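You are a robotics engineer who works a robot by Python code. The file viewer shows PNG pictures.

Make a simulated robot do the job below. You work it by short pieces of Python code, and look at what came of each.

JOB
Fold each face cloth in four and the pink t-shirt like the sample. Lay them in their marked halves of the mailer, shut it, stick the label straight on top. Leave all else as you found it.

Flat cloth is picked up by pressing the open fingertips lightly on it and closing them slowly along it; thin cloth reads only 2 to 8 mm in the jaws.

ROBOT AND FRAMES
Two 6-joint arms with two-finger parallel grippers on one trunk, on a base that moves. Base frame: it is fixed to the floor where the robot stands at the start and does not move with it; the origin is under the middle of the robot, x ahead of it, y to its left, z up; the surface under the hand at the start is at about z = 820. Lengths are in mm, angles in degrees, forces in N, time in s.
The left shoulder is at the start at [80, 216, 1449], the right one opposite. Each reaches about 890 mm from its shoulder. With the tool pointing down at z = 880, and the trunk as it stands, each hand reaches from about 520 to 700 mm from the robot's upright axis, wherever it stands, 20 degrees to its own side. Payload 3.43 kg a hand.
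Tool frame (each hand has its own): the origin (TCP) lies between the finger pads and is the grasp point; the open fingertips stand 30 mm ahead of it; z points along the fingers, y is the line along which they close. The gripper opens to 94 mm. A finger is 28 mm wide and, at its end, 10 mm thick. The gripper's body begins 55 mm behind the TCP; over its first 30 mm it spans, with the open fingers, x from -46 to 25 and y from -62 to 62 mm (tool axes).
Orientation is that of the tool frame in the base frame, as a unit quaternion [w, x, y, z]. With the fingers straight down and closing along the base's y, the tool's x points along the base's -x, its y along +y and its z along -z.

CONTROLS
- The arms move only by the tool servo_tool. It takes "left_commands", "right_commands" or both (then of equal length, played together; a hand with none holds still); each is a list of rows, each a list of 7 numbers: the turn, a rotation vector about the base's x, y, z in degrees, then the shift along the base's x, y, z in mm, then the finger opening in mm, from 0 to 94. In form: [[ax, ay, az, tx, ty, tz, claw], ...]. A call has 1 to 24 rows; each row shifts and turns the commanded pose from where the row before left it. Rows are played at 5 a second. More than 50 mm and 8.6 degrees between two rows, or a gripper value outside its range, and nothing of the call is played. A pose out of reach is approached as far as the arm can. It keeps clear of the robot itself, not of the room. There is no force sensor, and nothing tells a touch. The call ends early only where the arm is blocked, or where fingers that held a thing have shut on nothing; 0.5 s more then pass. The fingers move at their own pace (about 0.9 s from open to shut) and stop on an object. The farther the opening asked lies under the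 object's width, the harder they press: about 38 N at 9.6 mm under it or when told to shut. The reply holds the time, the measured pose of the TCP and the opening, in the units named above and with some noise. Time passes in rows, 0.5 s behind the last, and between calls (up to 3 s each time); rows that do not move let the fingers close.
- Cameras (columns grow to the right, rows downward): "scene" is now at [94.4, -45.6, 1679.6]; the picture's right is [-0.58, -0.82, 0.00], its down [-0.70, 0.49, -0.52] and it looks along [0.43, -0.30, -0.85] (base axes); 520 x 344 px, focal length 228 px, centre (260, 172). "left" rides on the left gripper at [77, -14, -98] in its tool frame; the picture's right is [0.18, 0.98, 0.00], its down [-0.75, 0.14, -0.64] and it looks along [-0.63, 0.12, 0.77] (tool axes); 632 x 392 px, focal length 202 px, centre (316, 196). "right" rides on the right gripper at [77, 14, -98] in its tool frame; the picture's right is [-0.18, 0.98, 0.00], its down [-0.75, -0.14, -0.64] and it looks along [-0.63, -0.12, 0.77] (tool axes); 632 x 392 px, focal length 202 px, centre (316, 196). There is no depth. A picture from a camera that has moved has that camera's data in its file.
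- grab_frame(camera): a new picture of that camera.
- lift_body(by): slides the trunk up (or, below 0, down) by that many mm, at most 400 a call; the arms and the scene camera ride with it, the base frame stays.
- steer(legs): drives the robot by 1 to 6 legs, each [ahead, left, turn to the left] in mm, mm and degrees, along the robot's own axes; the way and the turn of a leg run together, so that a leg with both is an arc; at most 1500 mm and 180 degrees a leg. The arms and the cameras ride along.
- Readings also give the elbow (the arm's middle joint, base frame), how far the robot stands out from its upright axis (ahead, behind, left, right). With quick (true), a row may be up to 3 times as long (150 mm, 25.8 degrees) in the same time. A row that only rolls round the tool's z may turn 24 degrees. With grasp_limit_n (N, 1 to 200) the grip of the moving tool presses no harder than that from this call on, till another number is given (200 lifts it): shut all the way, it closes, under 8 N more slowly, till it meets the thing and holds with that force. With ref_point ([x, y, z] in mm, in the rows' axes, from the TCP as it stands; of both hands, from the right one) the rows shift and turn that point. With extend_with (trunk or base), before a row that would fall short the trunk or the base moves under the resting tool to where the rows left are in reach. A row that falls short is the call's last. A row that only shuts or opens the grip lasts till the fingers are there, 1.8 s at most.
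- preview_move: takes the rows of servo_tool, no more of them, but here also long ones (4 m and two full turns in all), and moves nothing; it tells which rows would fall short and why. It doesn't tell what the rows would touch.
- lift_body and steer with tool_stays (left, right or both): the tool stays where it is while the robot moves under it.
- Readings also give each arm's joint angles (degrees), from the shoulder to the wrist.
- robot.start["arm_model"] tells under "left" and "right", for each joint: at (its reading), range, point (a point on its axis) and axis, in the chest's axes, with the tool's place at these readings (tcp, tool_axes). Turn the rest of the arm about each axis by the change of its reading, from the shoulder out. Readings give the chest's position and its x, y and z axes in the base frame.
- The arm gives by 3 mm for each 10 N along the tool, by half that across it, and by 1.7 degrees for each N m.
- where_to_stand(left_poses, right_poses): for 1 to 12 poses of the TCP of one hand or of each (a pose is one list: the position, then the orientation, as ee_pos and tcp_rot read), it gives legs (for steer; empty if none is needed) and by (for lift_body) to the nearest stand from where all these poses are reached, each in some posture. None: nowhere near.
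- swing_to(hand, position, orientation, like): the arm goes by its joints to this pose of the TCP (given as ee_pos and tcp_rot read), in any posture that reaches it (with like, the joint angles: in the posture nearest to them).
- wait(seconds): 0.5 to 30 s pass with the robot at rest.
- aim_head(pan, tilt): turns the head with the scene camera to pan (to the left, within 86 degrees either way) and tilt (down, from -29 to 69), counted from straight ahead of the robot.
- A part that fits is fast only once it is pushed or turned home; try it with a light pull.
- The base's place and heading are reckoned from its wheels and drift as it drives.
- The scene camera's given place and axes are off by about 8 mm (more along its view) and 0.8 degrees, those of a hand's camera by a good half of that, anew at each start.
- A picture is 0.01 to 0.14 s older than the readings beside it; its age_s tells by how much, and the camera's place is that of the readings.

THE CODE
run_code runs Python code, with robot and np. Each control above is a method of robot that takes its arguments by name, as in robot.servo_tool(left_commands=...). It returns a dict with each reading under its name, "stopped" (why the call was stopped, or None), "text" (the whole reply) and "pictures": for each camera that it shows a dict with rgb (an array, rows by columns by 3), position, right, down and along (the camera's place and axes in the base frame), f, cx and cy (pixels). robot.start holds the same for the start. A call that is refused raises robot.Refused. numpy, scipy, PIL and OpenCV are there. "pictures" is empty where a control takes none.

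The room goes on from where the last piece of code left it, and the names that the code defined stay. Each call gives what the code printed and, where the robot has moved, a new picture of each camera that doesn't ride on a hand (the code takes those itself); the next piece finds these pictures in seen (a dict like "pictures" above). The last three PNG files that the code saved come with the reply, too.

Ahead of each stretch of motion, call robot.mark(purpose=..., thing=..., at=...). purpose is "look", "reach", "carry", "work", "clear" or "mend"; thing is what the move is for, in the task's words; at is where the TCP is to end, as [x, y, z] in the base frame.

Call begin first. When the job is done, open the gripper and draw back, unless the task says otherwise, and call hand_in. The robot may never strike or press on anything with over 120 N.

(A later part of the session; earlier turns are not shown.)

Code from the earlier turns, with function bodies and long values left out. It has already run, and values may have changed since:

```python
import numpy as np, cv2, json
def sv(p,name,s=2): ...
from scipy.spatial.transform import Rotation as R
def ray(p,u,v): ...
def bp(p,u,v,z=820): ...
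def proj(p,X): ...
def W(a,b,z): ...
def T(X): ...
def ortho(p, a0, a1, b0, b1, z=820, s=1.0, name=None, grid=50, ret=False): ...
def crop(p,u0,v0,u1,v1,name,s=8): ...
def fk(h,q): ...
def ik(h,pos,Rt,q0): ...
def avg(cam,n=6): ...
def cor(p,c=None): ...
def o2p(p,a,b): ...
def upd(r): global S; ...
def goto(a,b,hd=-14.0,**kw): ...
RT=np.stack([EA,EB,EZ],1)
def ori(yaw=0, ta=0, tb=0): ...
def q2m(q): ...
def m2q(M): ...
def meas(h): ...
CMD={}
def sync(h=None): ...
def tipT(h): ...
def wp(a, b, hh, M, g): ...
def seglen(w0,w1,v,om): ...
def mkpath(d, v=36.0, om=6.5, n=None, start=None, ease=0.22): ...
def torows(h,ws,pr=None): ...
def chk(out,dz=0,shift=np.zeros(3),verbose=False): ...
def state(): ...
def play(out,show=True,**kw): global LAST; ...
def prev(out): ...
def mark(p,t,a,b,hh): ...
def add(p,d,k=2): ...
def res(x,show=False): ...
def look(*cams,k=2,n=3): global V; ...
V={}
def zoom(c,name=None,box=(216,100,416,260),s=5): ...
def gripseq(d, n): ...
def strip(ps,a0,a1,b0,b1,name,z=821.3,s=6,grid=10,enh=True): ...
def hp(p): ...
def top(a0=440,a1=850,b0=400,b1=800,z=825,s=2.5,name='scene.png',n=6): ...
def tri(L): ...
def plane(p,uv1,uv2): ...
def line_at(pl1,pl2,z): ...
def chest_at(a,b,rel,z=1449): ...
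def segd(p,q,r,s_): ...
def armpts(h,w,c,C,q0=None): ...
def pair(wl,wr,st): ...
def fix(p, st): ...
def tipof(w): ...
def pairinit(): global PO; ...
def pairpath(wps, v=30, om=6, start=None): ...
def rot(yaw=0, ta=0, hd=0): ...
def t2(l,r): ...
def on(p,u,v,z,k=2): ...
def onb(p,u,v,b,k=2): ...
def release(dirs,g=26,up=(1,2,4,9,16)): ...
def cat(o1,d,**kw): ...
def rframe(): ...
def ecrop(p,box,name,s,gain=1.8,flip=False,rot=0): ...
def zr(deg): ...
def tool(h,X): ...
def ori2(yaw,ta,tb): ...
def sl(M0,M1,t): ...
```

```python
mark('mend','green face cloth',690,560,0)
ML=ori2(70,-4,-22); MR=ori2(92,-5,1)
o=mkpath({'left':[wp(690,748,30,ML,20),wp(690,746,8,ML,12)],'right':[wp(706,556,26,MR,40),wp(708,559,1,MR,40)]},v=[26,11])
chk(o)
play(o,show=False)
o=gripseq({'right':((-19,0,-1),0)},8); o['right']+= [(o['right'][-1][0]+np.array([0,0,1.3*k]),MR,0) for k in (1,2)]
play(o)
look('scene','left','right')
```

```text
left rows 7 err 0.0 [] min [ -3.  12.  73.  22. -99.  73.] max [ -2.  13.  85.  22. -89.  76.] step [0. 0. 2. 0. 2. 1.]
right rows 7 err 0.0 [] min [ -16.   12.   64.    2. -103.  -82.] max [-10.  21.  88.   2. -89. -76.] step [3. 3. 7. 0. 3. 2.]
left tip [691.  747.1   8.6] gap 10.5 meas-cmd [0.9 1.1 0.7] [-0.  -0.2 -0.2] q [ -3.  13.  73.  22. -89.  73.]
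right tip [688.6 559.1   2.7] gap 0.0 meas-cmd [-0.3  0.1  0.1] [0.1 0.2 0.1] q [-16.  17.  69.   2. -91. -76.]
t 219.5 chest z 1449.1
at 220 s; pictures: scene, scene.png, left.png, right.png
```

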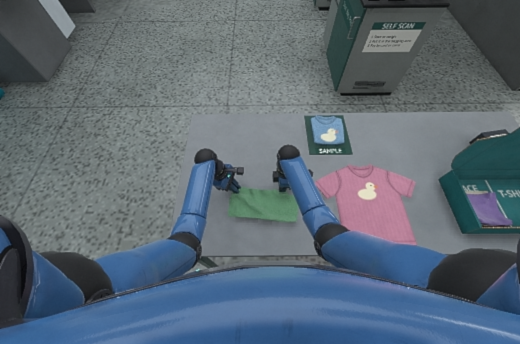

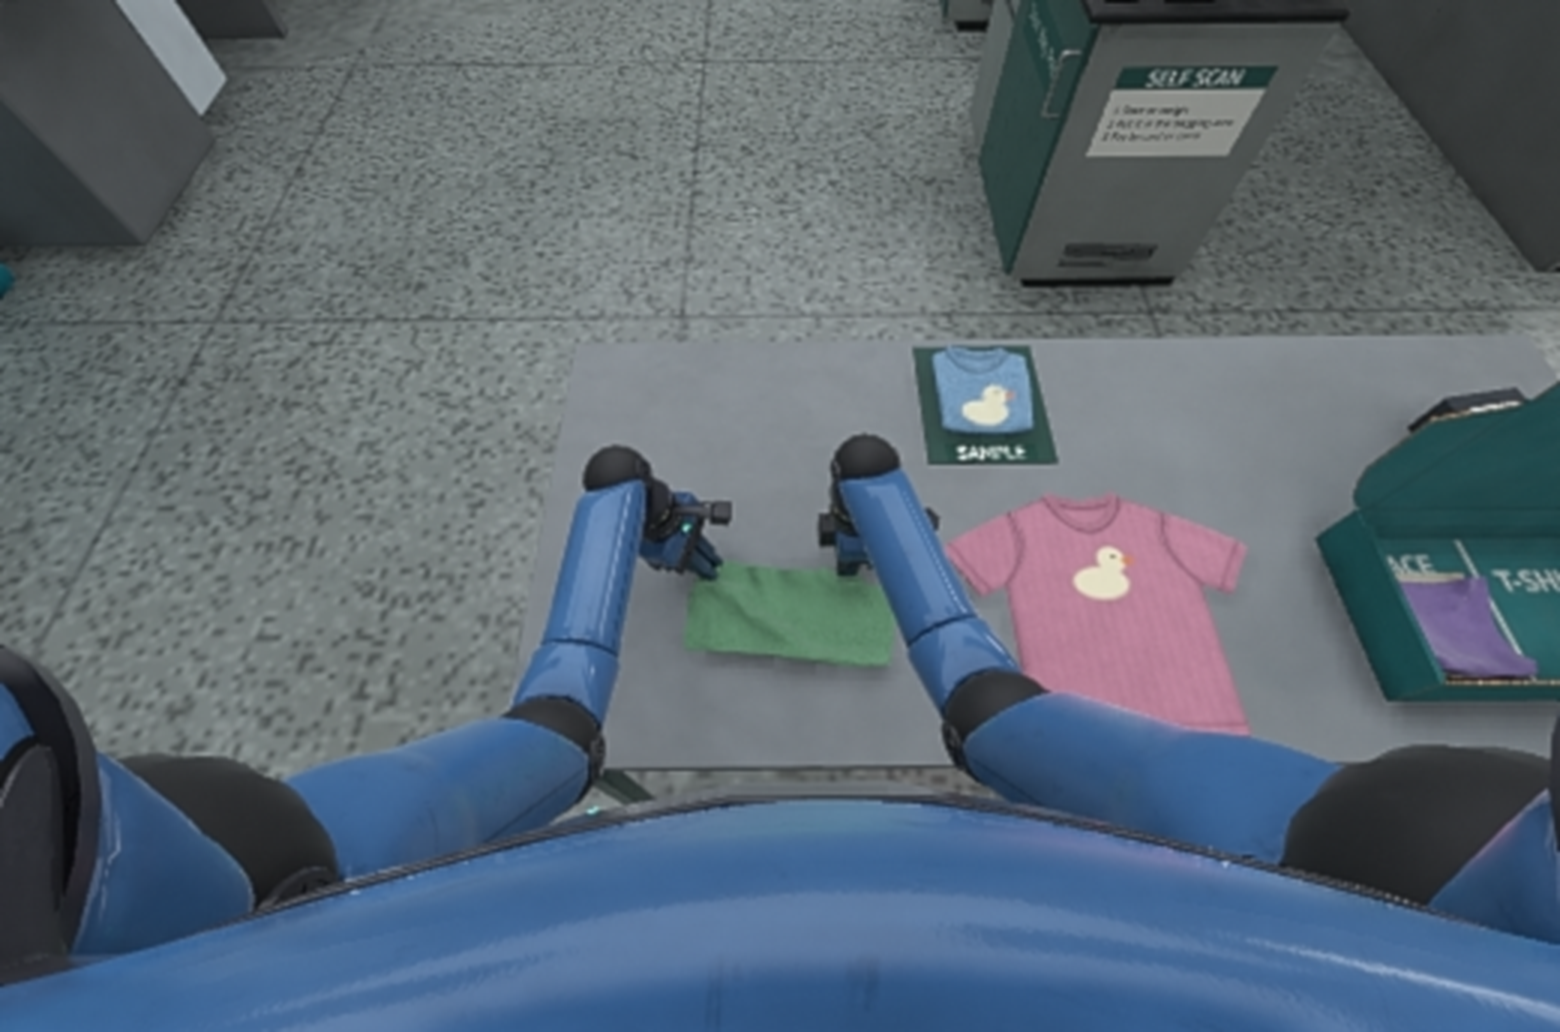

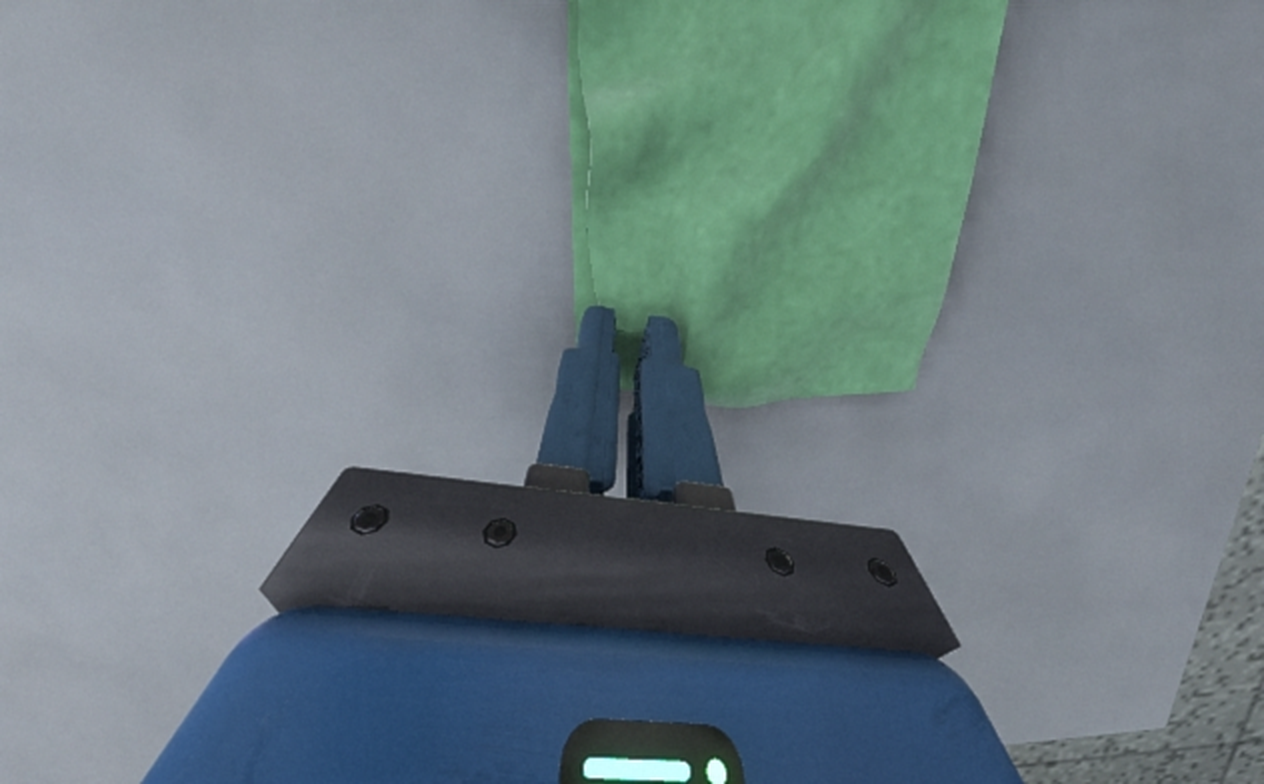

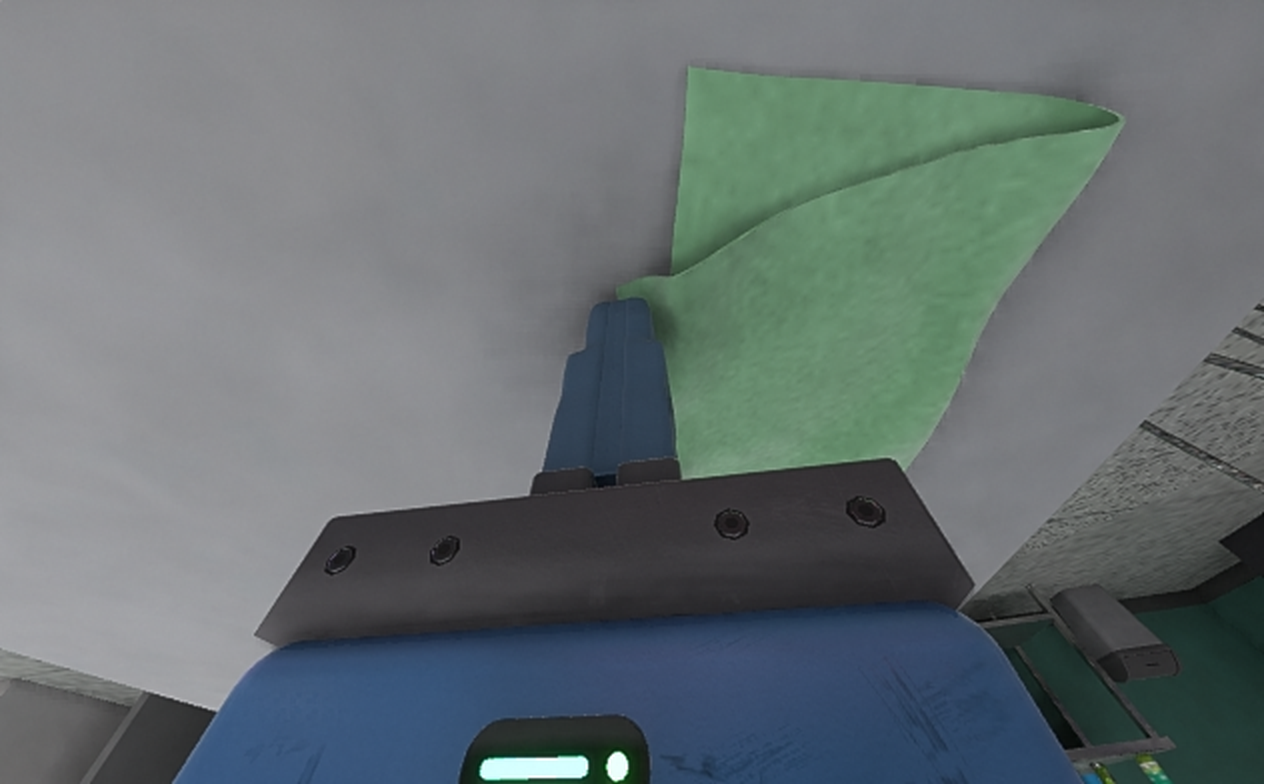

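```python
mark('mend','green face cloth',678,520,1)
MR=ori2(90,2,0)
o=mkpath({'left':[wp(690,746,6,ML,12),wp(690,746,5.8,ML,12)],'right':[wp(687,558,0.8,MR,0),wp(680,531,1.2,ori2(84,2,0),0)]},v=[3,7],om=4)
chk(o)
play(o)
look('left','right')
```

```text
left rows 8 err 0.0 [] min [ -3.  13.  72.  22. -89.  73.] max [ -3.  13.  73.  22. -88.  73.] step [0. 0. 0. 0. 0. 0.]
right rows 8 err 0.0 [] min [-18.  10.  71.  -1. -90. -75.] max [-15.  16.  80.   2. -86. -70.] step [1. 2. 3. 1. 2. 2.]
left tip [690.7 747.1   8.4] gap 10.5 meas-cmd [0.7 1.1 2.7] [-0.  -0.2 -0.2] q [ -3.  13.  73.  22. -89.  73.]
right tip [679.4 531.2   2.7] gap 0.0 meas-cmd [-0.7  0.1  1.5] [ 0.3 -0.1  0.1] q [-15.   9.  80.  -0. -87. -70.]
t 221.4 chest z 1449.2
at 221 s; pictures: scene, left.png, right.png
```

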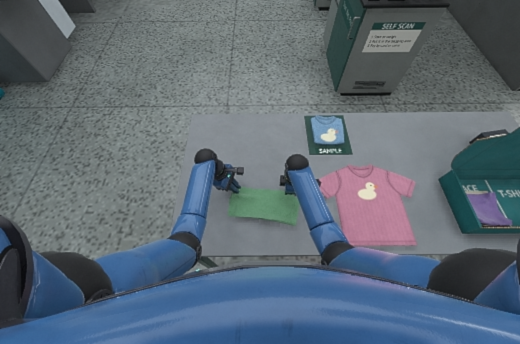

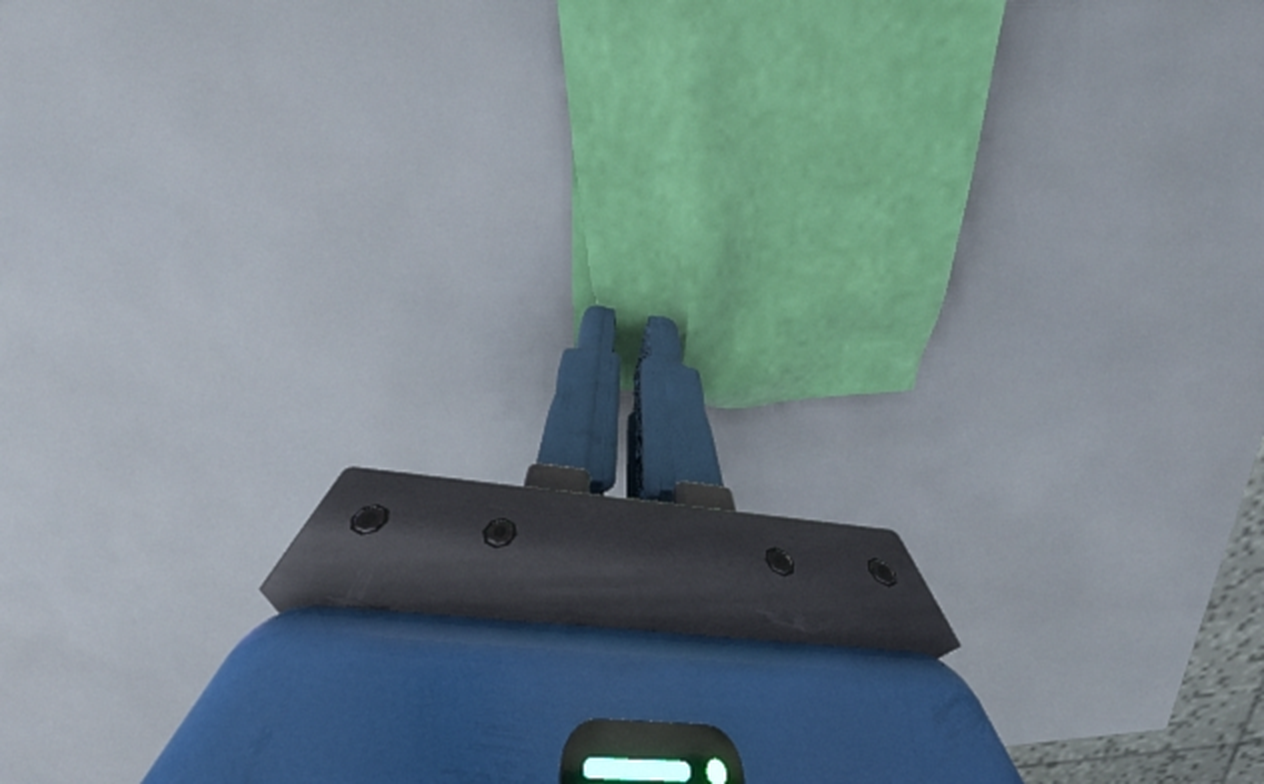

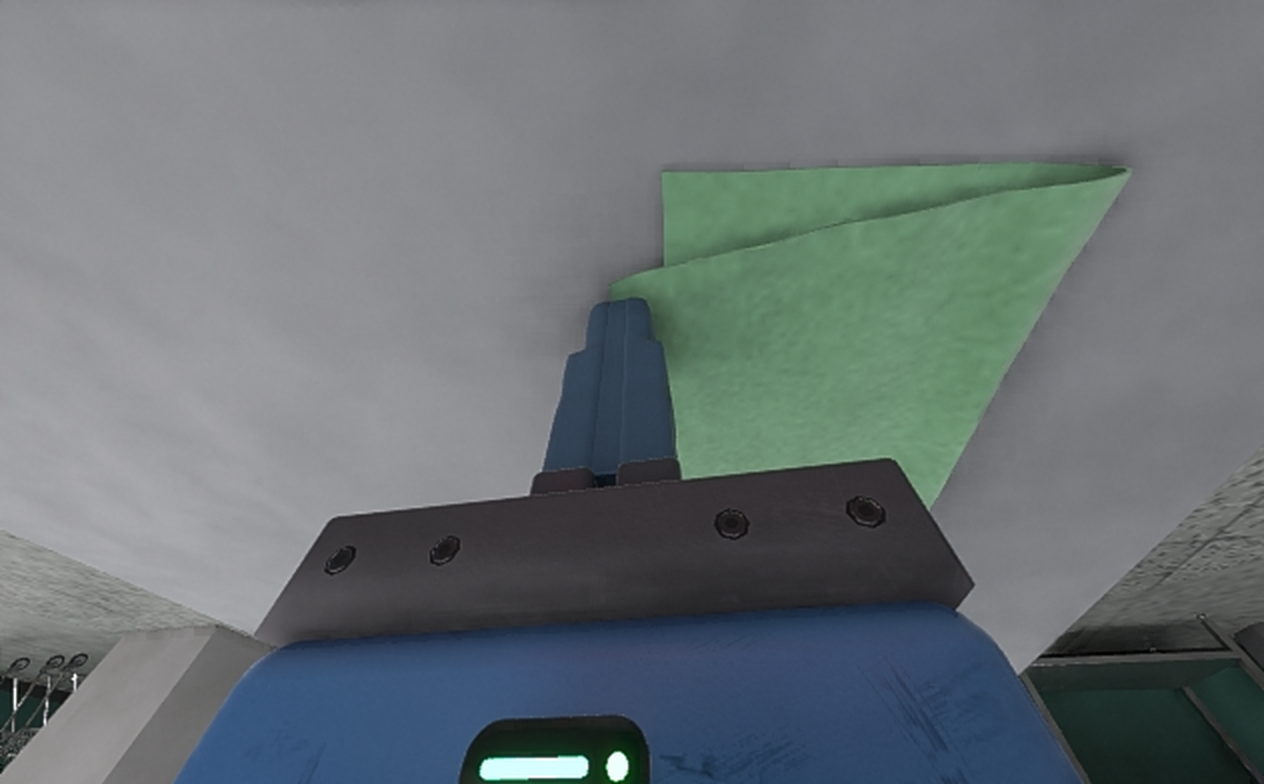

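```python
p=V['right']
print('lower corner',on(p,663,172,822),'top corner',on(p,610,285,823),'crease',on(p,1130,170,826),'lower edge',on(p,664,265,822))
p=V['left']; print('left crease',on(p,914,389,824), on(p,575,300,822), on(p,590,270,825), on(p,560,5,825))
top(480,800,420,840,z=824,s=3,name='scene.png')
```

```text
lower corner [654.3 484.6 822. ] top corner [678.9 512.4 823. ] crease [538.2 515.9 826. ] lower edge [660.1 510.8 822. ]
left crease [579.7 783.  824. ] [705.7 729.6 822. ] [698.  719.9 825. ] [693.3 642.9 825. ]
at 221 s; pictures: scene.png
```

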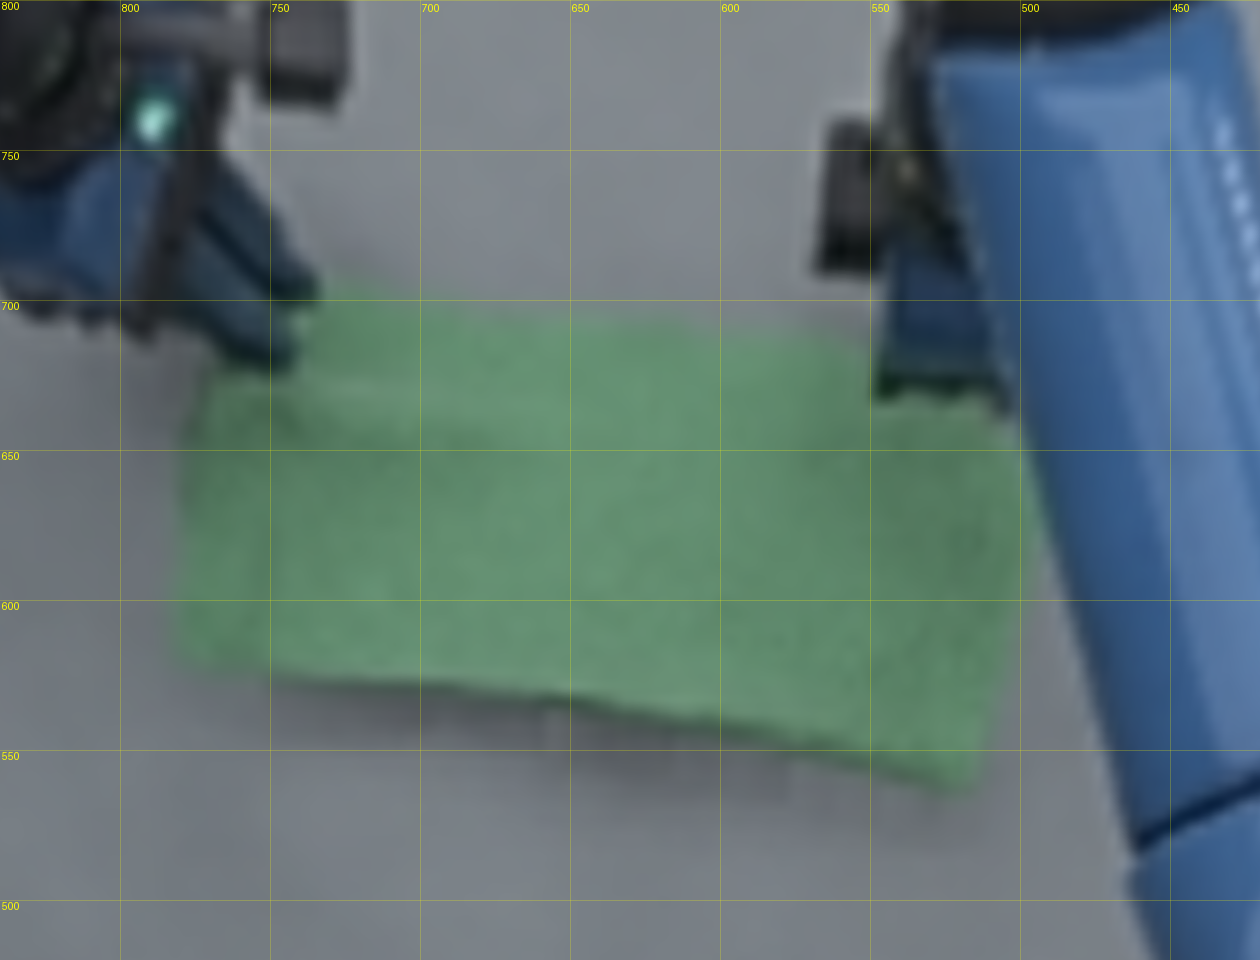

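```python
mark('mend','green face cloth',664,507,1)
o=mkpath({'right':[wp(675,517,1.2,ori2(81,2,0),0),wp(664,508,1.4,ori2(78,2,0),0)]},v=[7,6],om=4)
play(o)
look('left','right')
top(480,800,420,840,z=824,s=3,name='scene.png')
```

```text
left tip [690.8 747.    8.4] gap 10.5 meas-cmd [0.7 1.  2.7] [-0.  -0.2 -0.2] q [ -3.  13.  73.  22. -89.  73.]
right tip [663.5 507.7   2.6] gap 0.0 meas-cmd [-0.6 -0.4  1.2] [ 0.2 -0.1 -0.2] q [-12.   6.  84.  -0. -88. -66.]
t 223.3 chest z 1449.2
at 223 s; pictures: scene, left.png, right.png, scene.png
```

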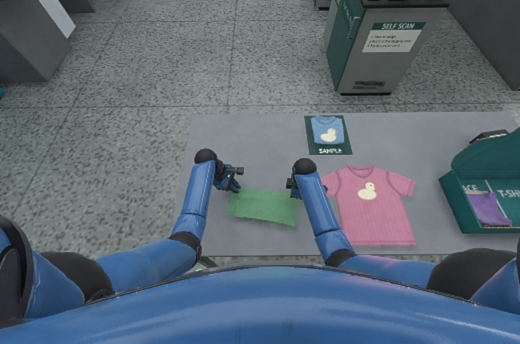

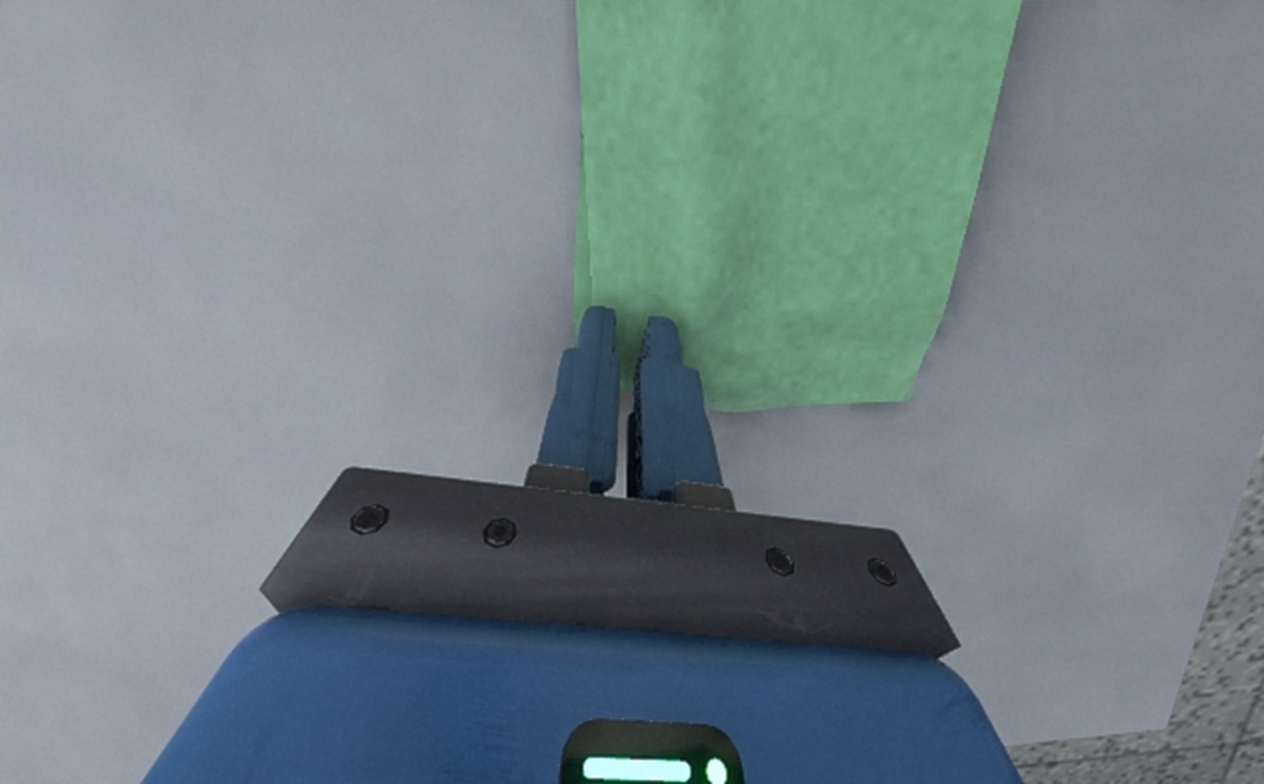

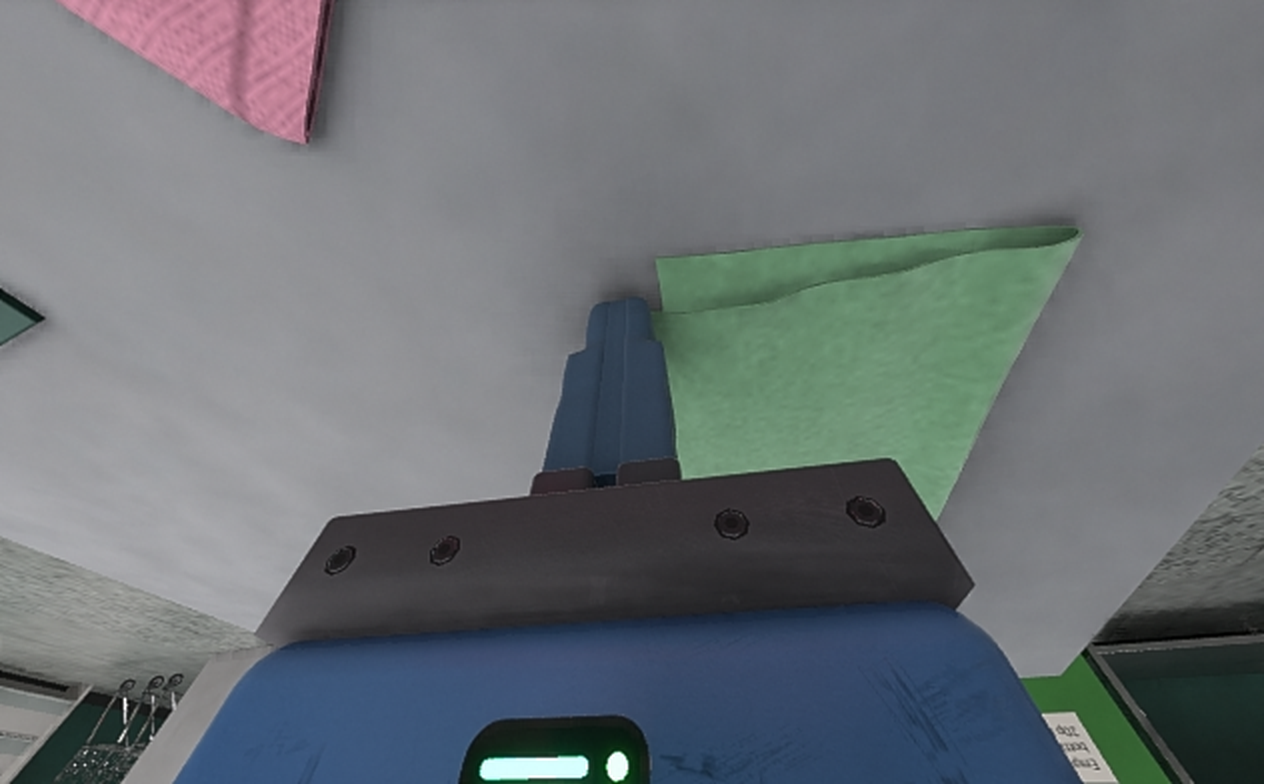

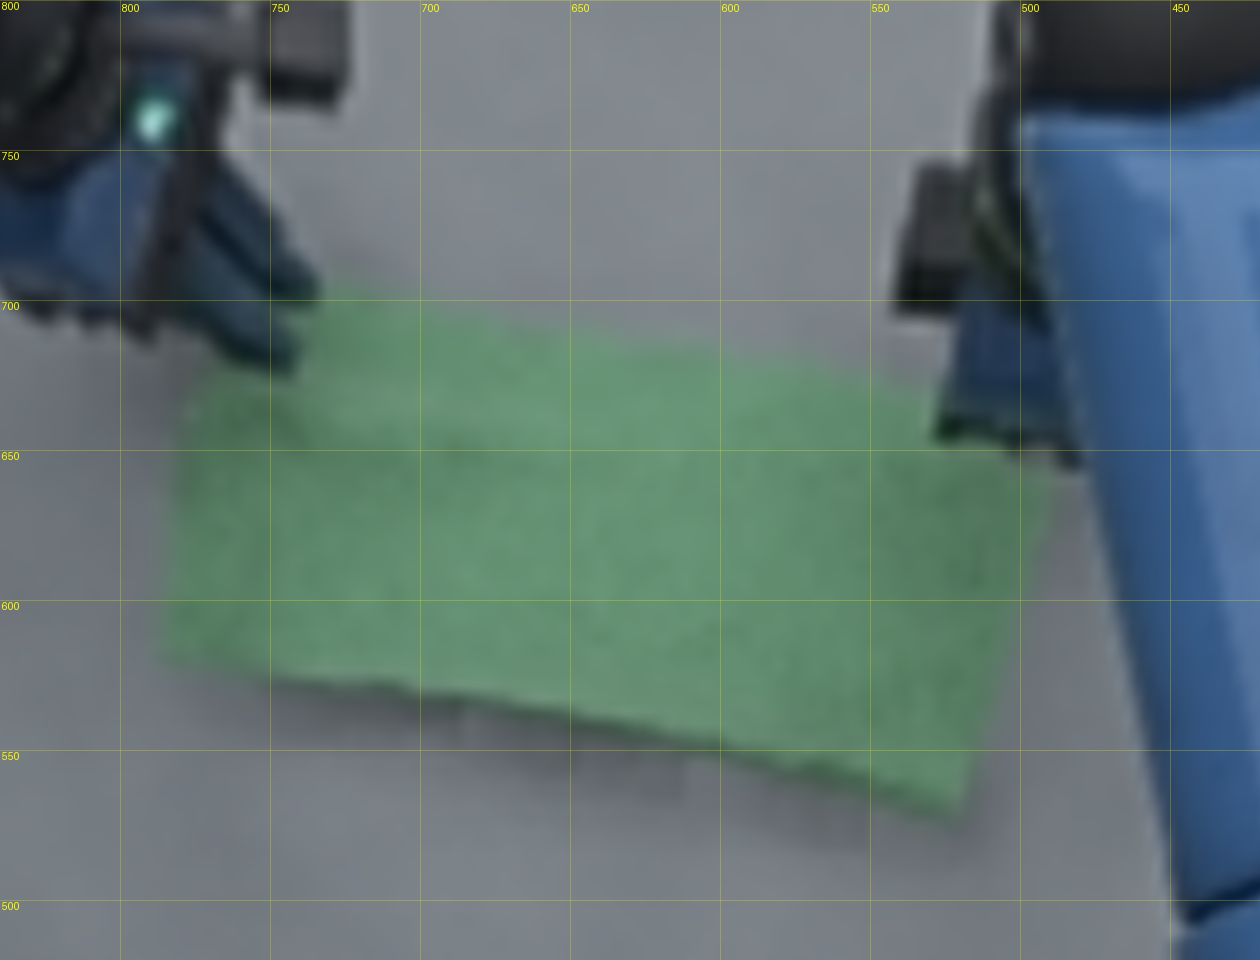

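```python
mark('clear','green face cloth',688,750,45)
p,M,g=CMD['left']
o={'left':[(p+np.array([0,0,u]),M,g) for u in (1.2,2.2,3.2,4.6,8,16,28,40)]}
play(o)
look('left','right')
top(480,800,420,840,z=824,s=3,name='scene.png')
```

```text
left tip [689.6 747.6  45.3] gap 10.5 meas-cmd [-0.5  1.6 -0.4] [-0.  -0.2 -0.2] q [ -3.  12.  81.  22. -95.  75.]
right tip [663.5 507.7   2.5] gap 0.0 meas-cmd [-0.5 -0.4  1.1] [ 0.2  0.1 -0.2] q [-12.   6.  84.  -0. -88. -66.]
t 225.4 chest z 1449.1
at 225 s; pictures: scene, left.png, right.png, scene.png
```

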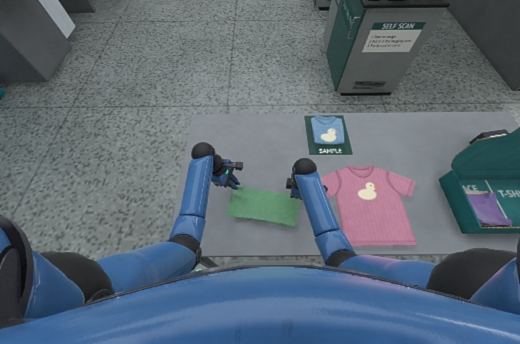

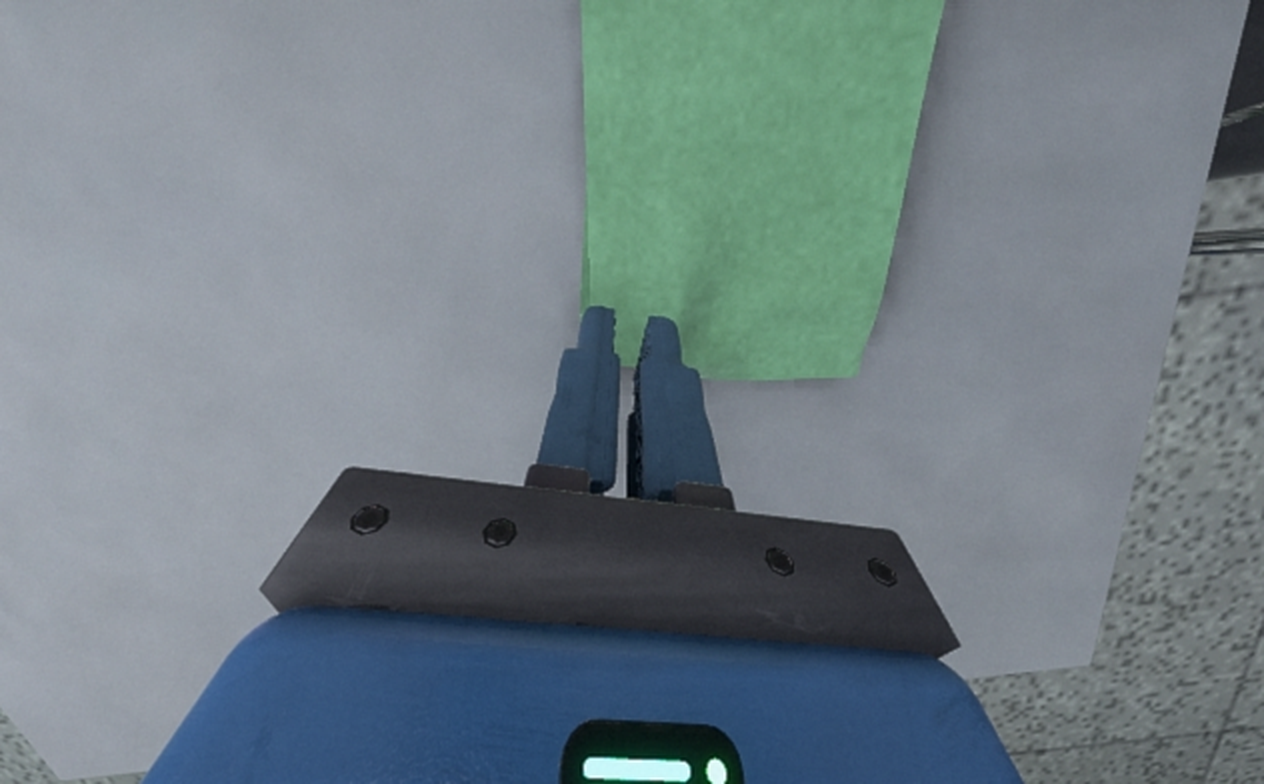

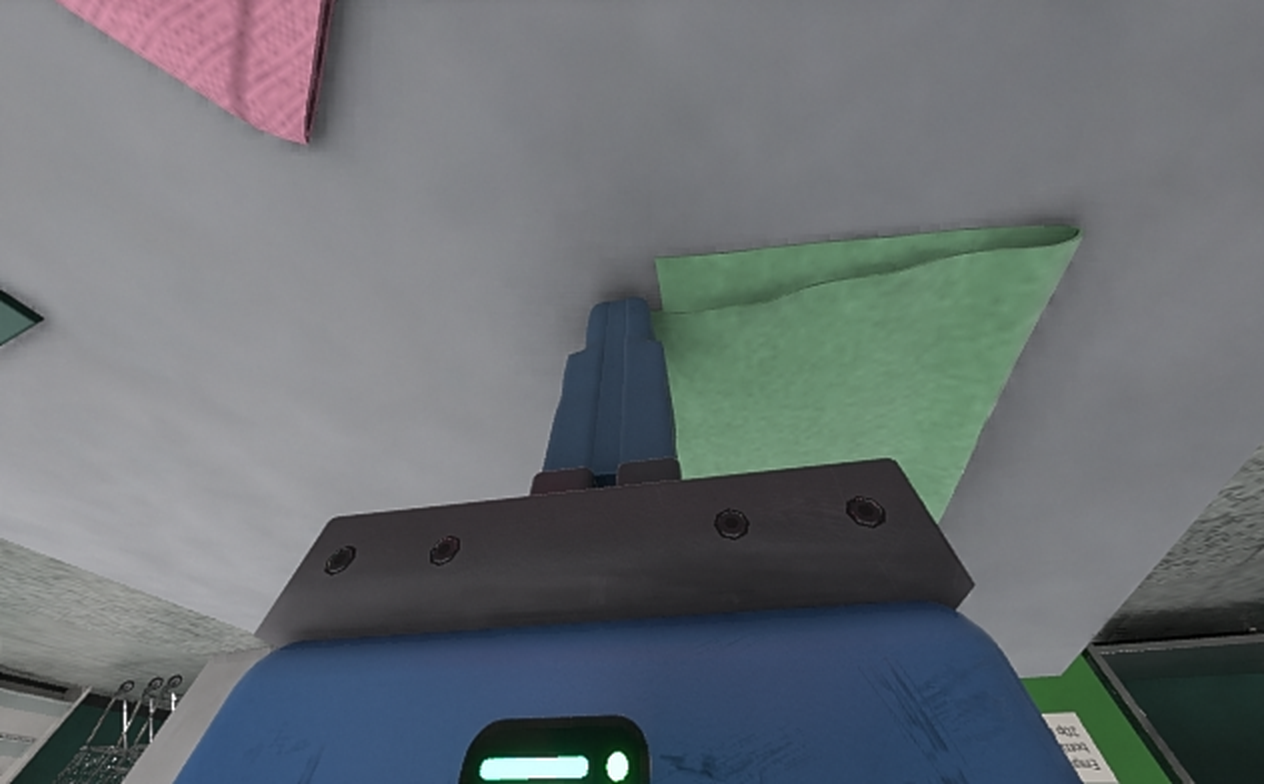

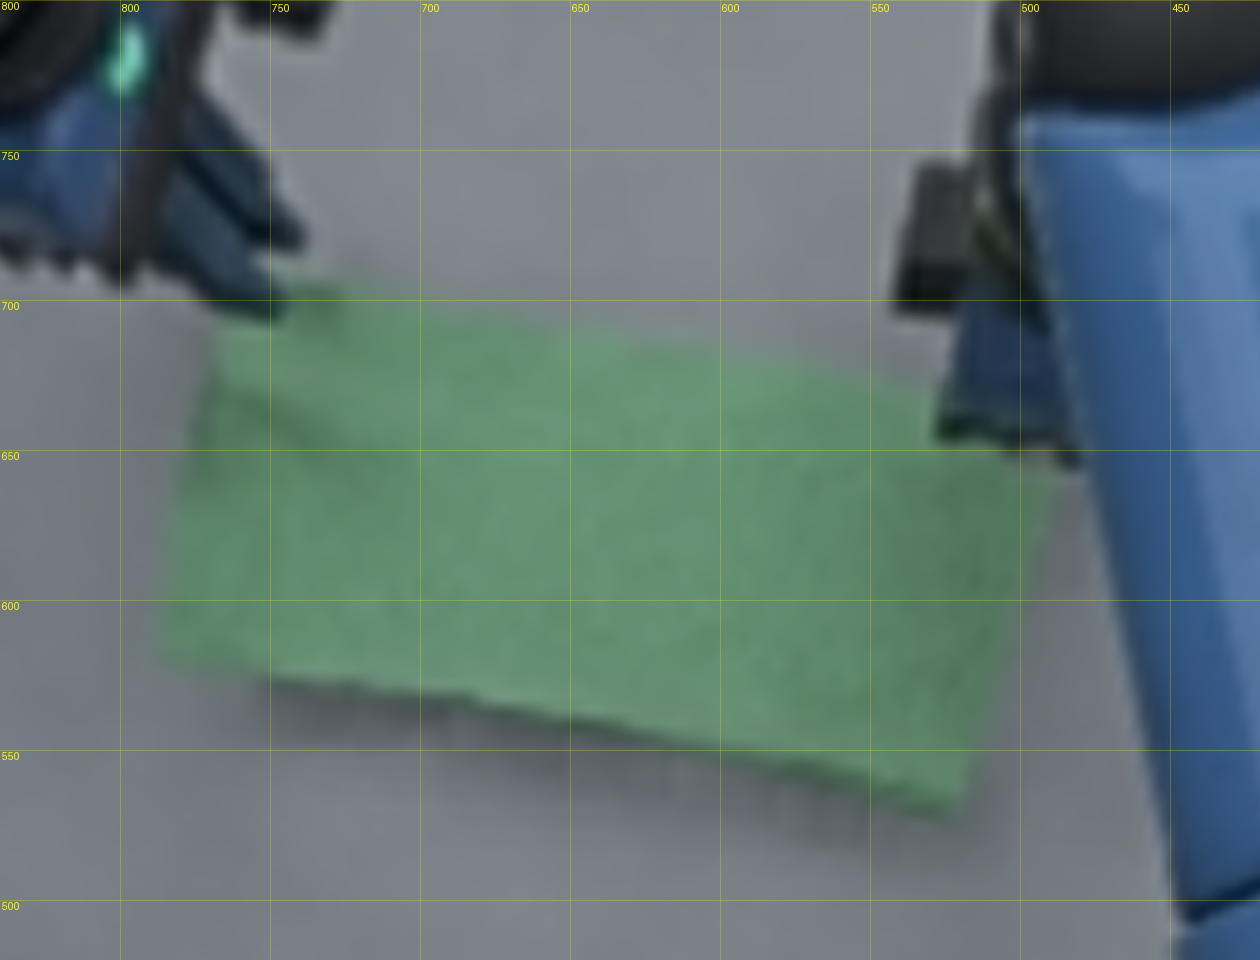

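```python
cen=np.array([617,637]); th=-11; ah=np.array([np.cos(np.radians(th)),np.sin(np.radians(th))])
pl=cen-53*ah; pr=cen+53*ah
def oriS(th,flip,t): return RT@zr(th)@RT.T@ori(180 if flip else 0,t)
for st in [(200,470,20),(210,440,22),(210,420,26),(220,400,28),(200,450,25),(220,380,30),(190,480,22),(210,500,20)]:
    pair(wp(*pl,0,oriS(th,0,2),62),wp(*pr,0,oriS(th,1,-2),62),st)
```

```text
(200, 470, 20) err 0.0 0.0 [-28.   1.  90.   0. -89.  -3.] [ -25.   19.   66.    2.  -86. -124.] d fore-fore 103.0 fore-hand 103.0
(210, 440, 22) err 0.0 0.0 [-25.  -0.  91.   0. -89.  -8.] [ -27.   20.   64.    2.  -85. -120.] d fore-fore 107.0 fore-hand 107.0
(210, 420, 26) err 0.0 0.0 [-26.   2.  88.   0. -89. -11.] [ -24.   20.   64.    2.  -86. -119.] d fore-fore 108.0 fore-hand 108.0
(220, 400, 28) err 0.0 0.0 [-25.   2.  89.   0. -89. -14.] [ -25.   20.   64.    2.  -85. -116.] d fore-fore 111.0 fore-hand 111.0
(200, 450, 25) err 0.0 0.0 [-30.   4.  87.   0. -88.  -6.] [ -22.   18.   68.    2.  -87. -122.] d fore-fore 105.0 fore-hand 105.0
(220, 380, 30) err 0.0 0.0 [-24.   4.  87.   1. -88. -17.] [ -24.   22.   61.    2.  -84. -115.] d fore-fore 112.0 fore-hand 112.0
(190, 480, 22) err 0.0 0.0 [-31.   4.  87.   0. -88.  -2.] [ -21.   17.   68.    2.  -87. -126.] d fore-fore 101.0 fore-hand 101.0
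(210, 500, 20) err 0.0 0.0 [-33.  -0.  91.  -0. -89.   2.] [ -23.   14.   74.    2.  -89. -126.] d fore-fore 100.0 fore-hand 100.0
at 225 s; pictures: none, as the robot has not moved
```

```python
def ride(w,st):
    # pose before a drive, so that it is w after driving to st=(a,b,relative heading)
    a0,b0,r0=rframe(); Rz=R.from_euler('z',r0-st[2],degrees=True).as_matrix()
    return (W(a0,b0,0)+Rz@(w[0]-W(st[0],st[1],0)),Rz@w[1],w[2])
st=(205,460,22)
wl=ride(wp(*pl,85,oriS(th,0,2),62),st); wr=ride(wp(*pr,85,oriS(th,1,-2),62),st)
print(T(wl[0]),T(wr[0]))
mark('mend','green face cloth',660,498,2)
p,M,g=CMD['right']
o={'right':[(p+RT@np.array(d),M,g) for d in ((-1,-4,0),(-2,-8,0.3),(-2.5,-10,1.2),(-2.5,-10,3),(-2.5,-10,9),(-2.5,-10,24))]}
play(o,show=False)
mark('reach','green face cloth',*pr,85)
l0=CMD['left']; r0=CMD['right']
o=mkpath({'left':[((l0[0]+wl[0])/2+[0,0,25],sl(l0[1],wl[1],.5),40),wl],'right':[((r0[0]+wr[0])/2+[0,0,30],sl(r0[1],wr[1],.5),35),wr]},v=40,om=8)
if chk(o):
    play(o,show=False)
    goto(st[0],st[1],st[2]-14); sync(); state()
    look('left','right'); top(480,800,420,840,z=824,s=3,name='scene.png')
```

```text
[597.02268064 680.71443554 934.98172481] [687.26470036 621.21078705 934.98172481]
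left rows 16 err 0.0 [] min [ -28.    2.   82.    0. -108.   -5.] max [ -4.  12. 104.  22. -97.  73.] step [2. 1. 2. 2. 2. 6.]
right rows 16 err 0.0 [] min [ -25.    5.   84.   -0. -103. -122.] max [-11.  17.  94.   2. -94. -69.] step [1. 1. 1. 0. 2. 4.]
robot [206.  462.9   0. ] 7.9
left tip [564.9 652.7  84.4] gap 60.8 meas-cmd [0. 0. 0.] [0. 0. 0.] q [ -28.    2.  104.    0. -104.   -5.]
right tip [669.3 631.2  85.4] gap 63.2 meas-cmd [0. 0. 0.] [0. 0. 0.] q [ -25.   18.   84.    2. -102. -122.]
t 232.8 chest z 1449.1
at 233 s; pictures: scene, left.png, right.png, scene.png
```

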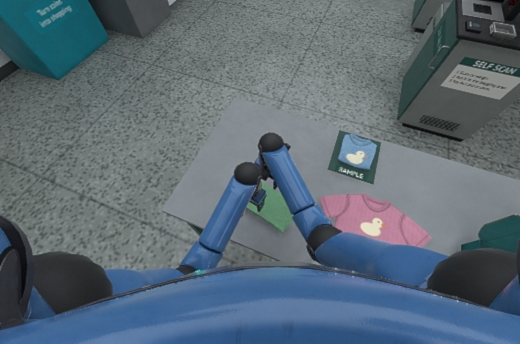

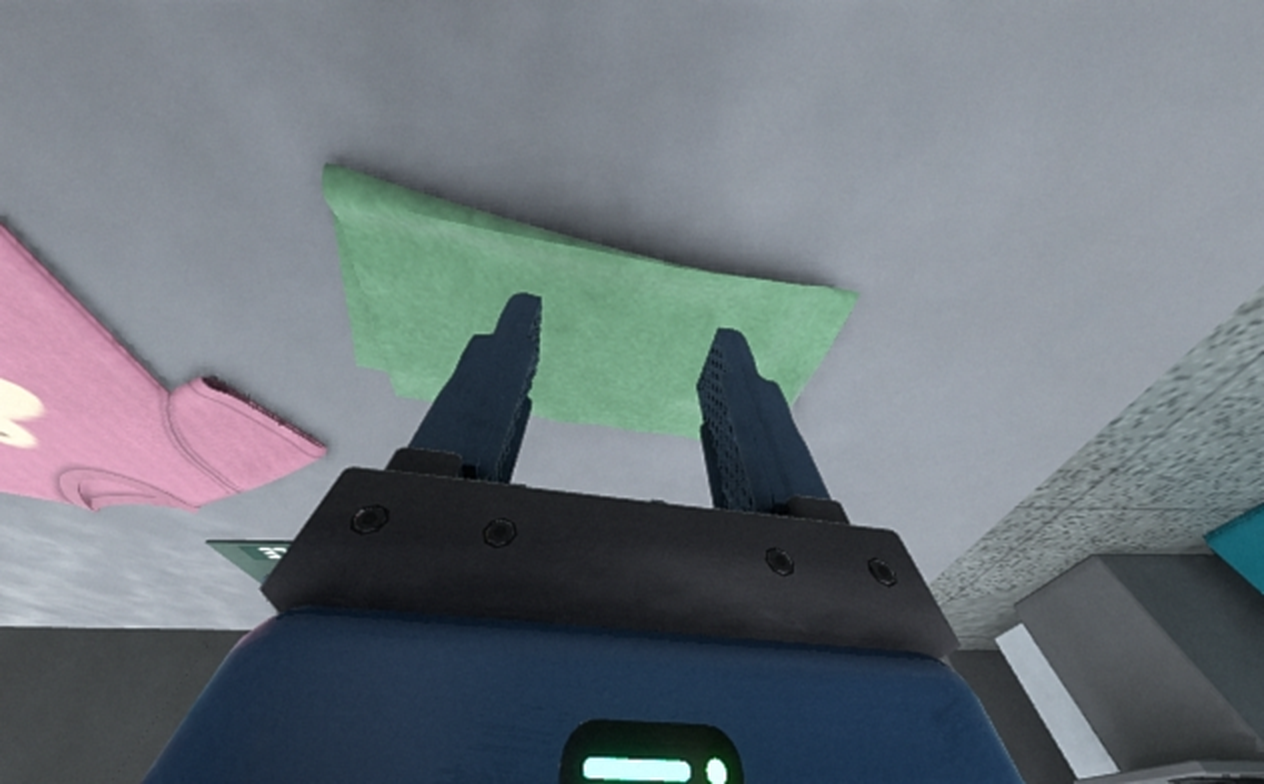

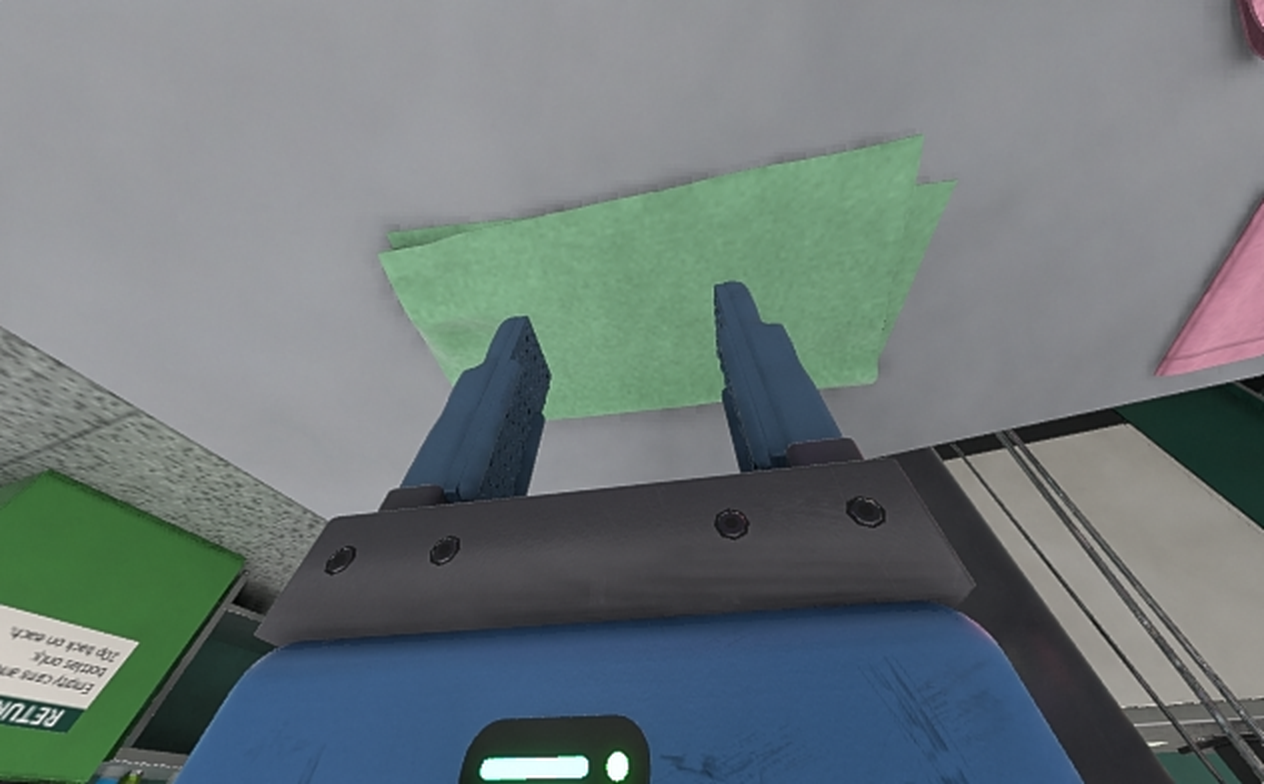

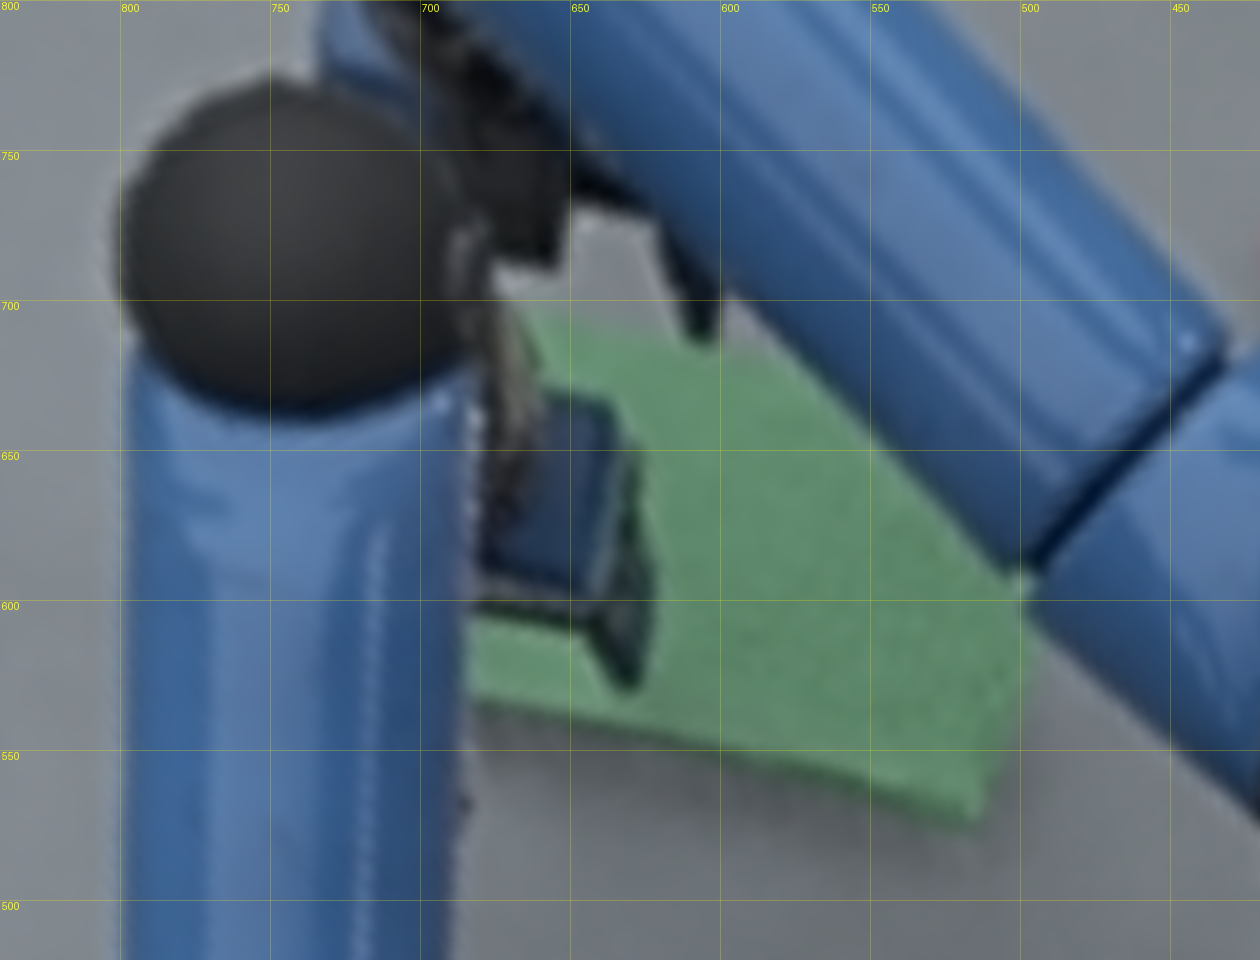

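```python
L_=V['left'];R_=V['right']
print('top R',on(R_,923,134,823),'low R',on(R_,956,181,822),'low L',on(R_,387,233,822),'top L',on(R_,379,253,825),'far mid',on(R_,660,191,825))
print('crease R',t2((326,168),(877,378)),on(L_,326,168,826),'crease L',on(L_,859,295,824),'crease mid',on(L_,620,250,826))
```

```text
top R [665.2 494.  823. ] low R [638.3 477.5 822. ] low L [717.4 743.1 822. ] top L [711.2 752.4 825. ] far mid [686.1 608.1 825. ]
crease R (array([524.2, 513. , 823.1]), [[-2.3, -0.1], [-1.5, -0.3]]) [523.7 517.1 826. ] crease L [586.3 780.2 824. ] crease mid [560.8 649.  826. ]
at 233 s; pictures: none, as the robot has not moved
```

```python
th=-13.2; ah=np.array([np.cos(np.radians(th)),np.sin(np.radians(th))]); lf=np.array([-ah[1],ah[0]])
Mid=np.array([555,647.5])-1*lf
pl=Mid+14*ah; pr=Mid+120*ah; print(pl,pr)
mark('reach','green face cloth',*pr,0)
o=mkpath({'left':[wp(*pl,22,oriS(th,0,2),62),wp(*pl,0,oriS(th,0,2),62)],'right':[wp(*pr,22,oriS(th,1,-2),62),wp(*pr,0,oriS(th,1,-2),62)]},v=[30,10])
if chk(o):
    play(o)
    mark('work','green face cloth',*(pr-13*lf),0)
    sh=(-13*lf[0],-13*lf[1],0)
    play(gripseq({'left':(sh,0),'right':(sh,0)},11))
    look('left','right')
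```

```text
[568.40175377 643.32950892] [671.60111747 619.12431668]
left rows 6 err 0.0 [] min [ -30.    1.   89.    0. -101.   -6.] max [-29.   2. 102.   0. -89.  -5.] step [1. 0. 5. 0. 5. 1.]
right rows 6 err 0.0 [] min [ -24.   16.   69.    2. -100. -122.] max [ -23.   17.   81.    2.  -87. -122.] step [1. 1. 4. 0. 5. 0.]
left tip [568.8 640.8   2.3] gap 60.5 meas-cmd [ 0.2 -2.6  2.3] [ 0.1 -0.3  0. ] q [-30.   2.  89.   0. -89.  -6.]
right tip [672.1 617.4   3.3] gap 62.1 meas-cmd [ 0.4 -1.8  3.3] [ 0.2 -0.2 -0.1] q [ -23.   17.   70.    2.  -87. -122.]
t 234.7 chest z 1449.2
left tip [567.4 628.3   2.4] gap 3.2 meas-cmd [ 1.7 -2.4  2.4] [ 0.  -0.3  0. ] q [-32.   2.  89.   0. -89.  -4.]
right tip [669.4 605.7   3.3] gap 5.4 meas-cmd [ 0.7 -0.9  3.3] [ 0.2 -0.1  0.1] q [ -22.   15.   72.    2.  -88. -123.]
t 237.3 chest z 1449.2
at 237 s; pictures: scene, left.png, right.png
```

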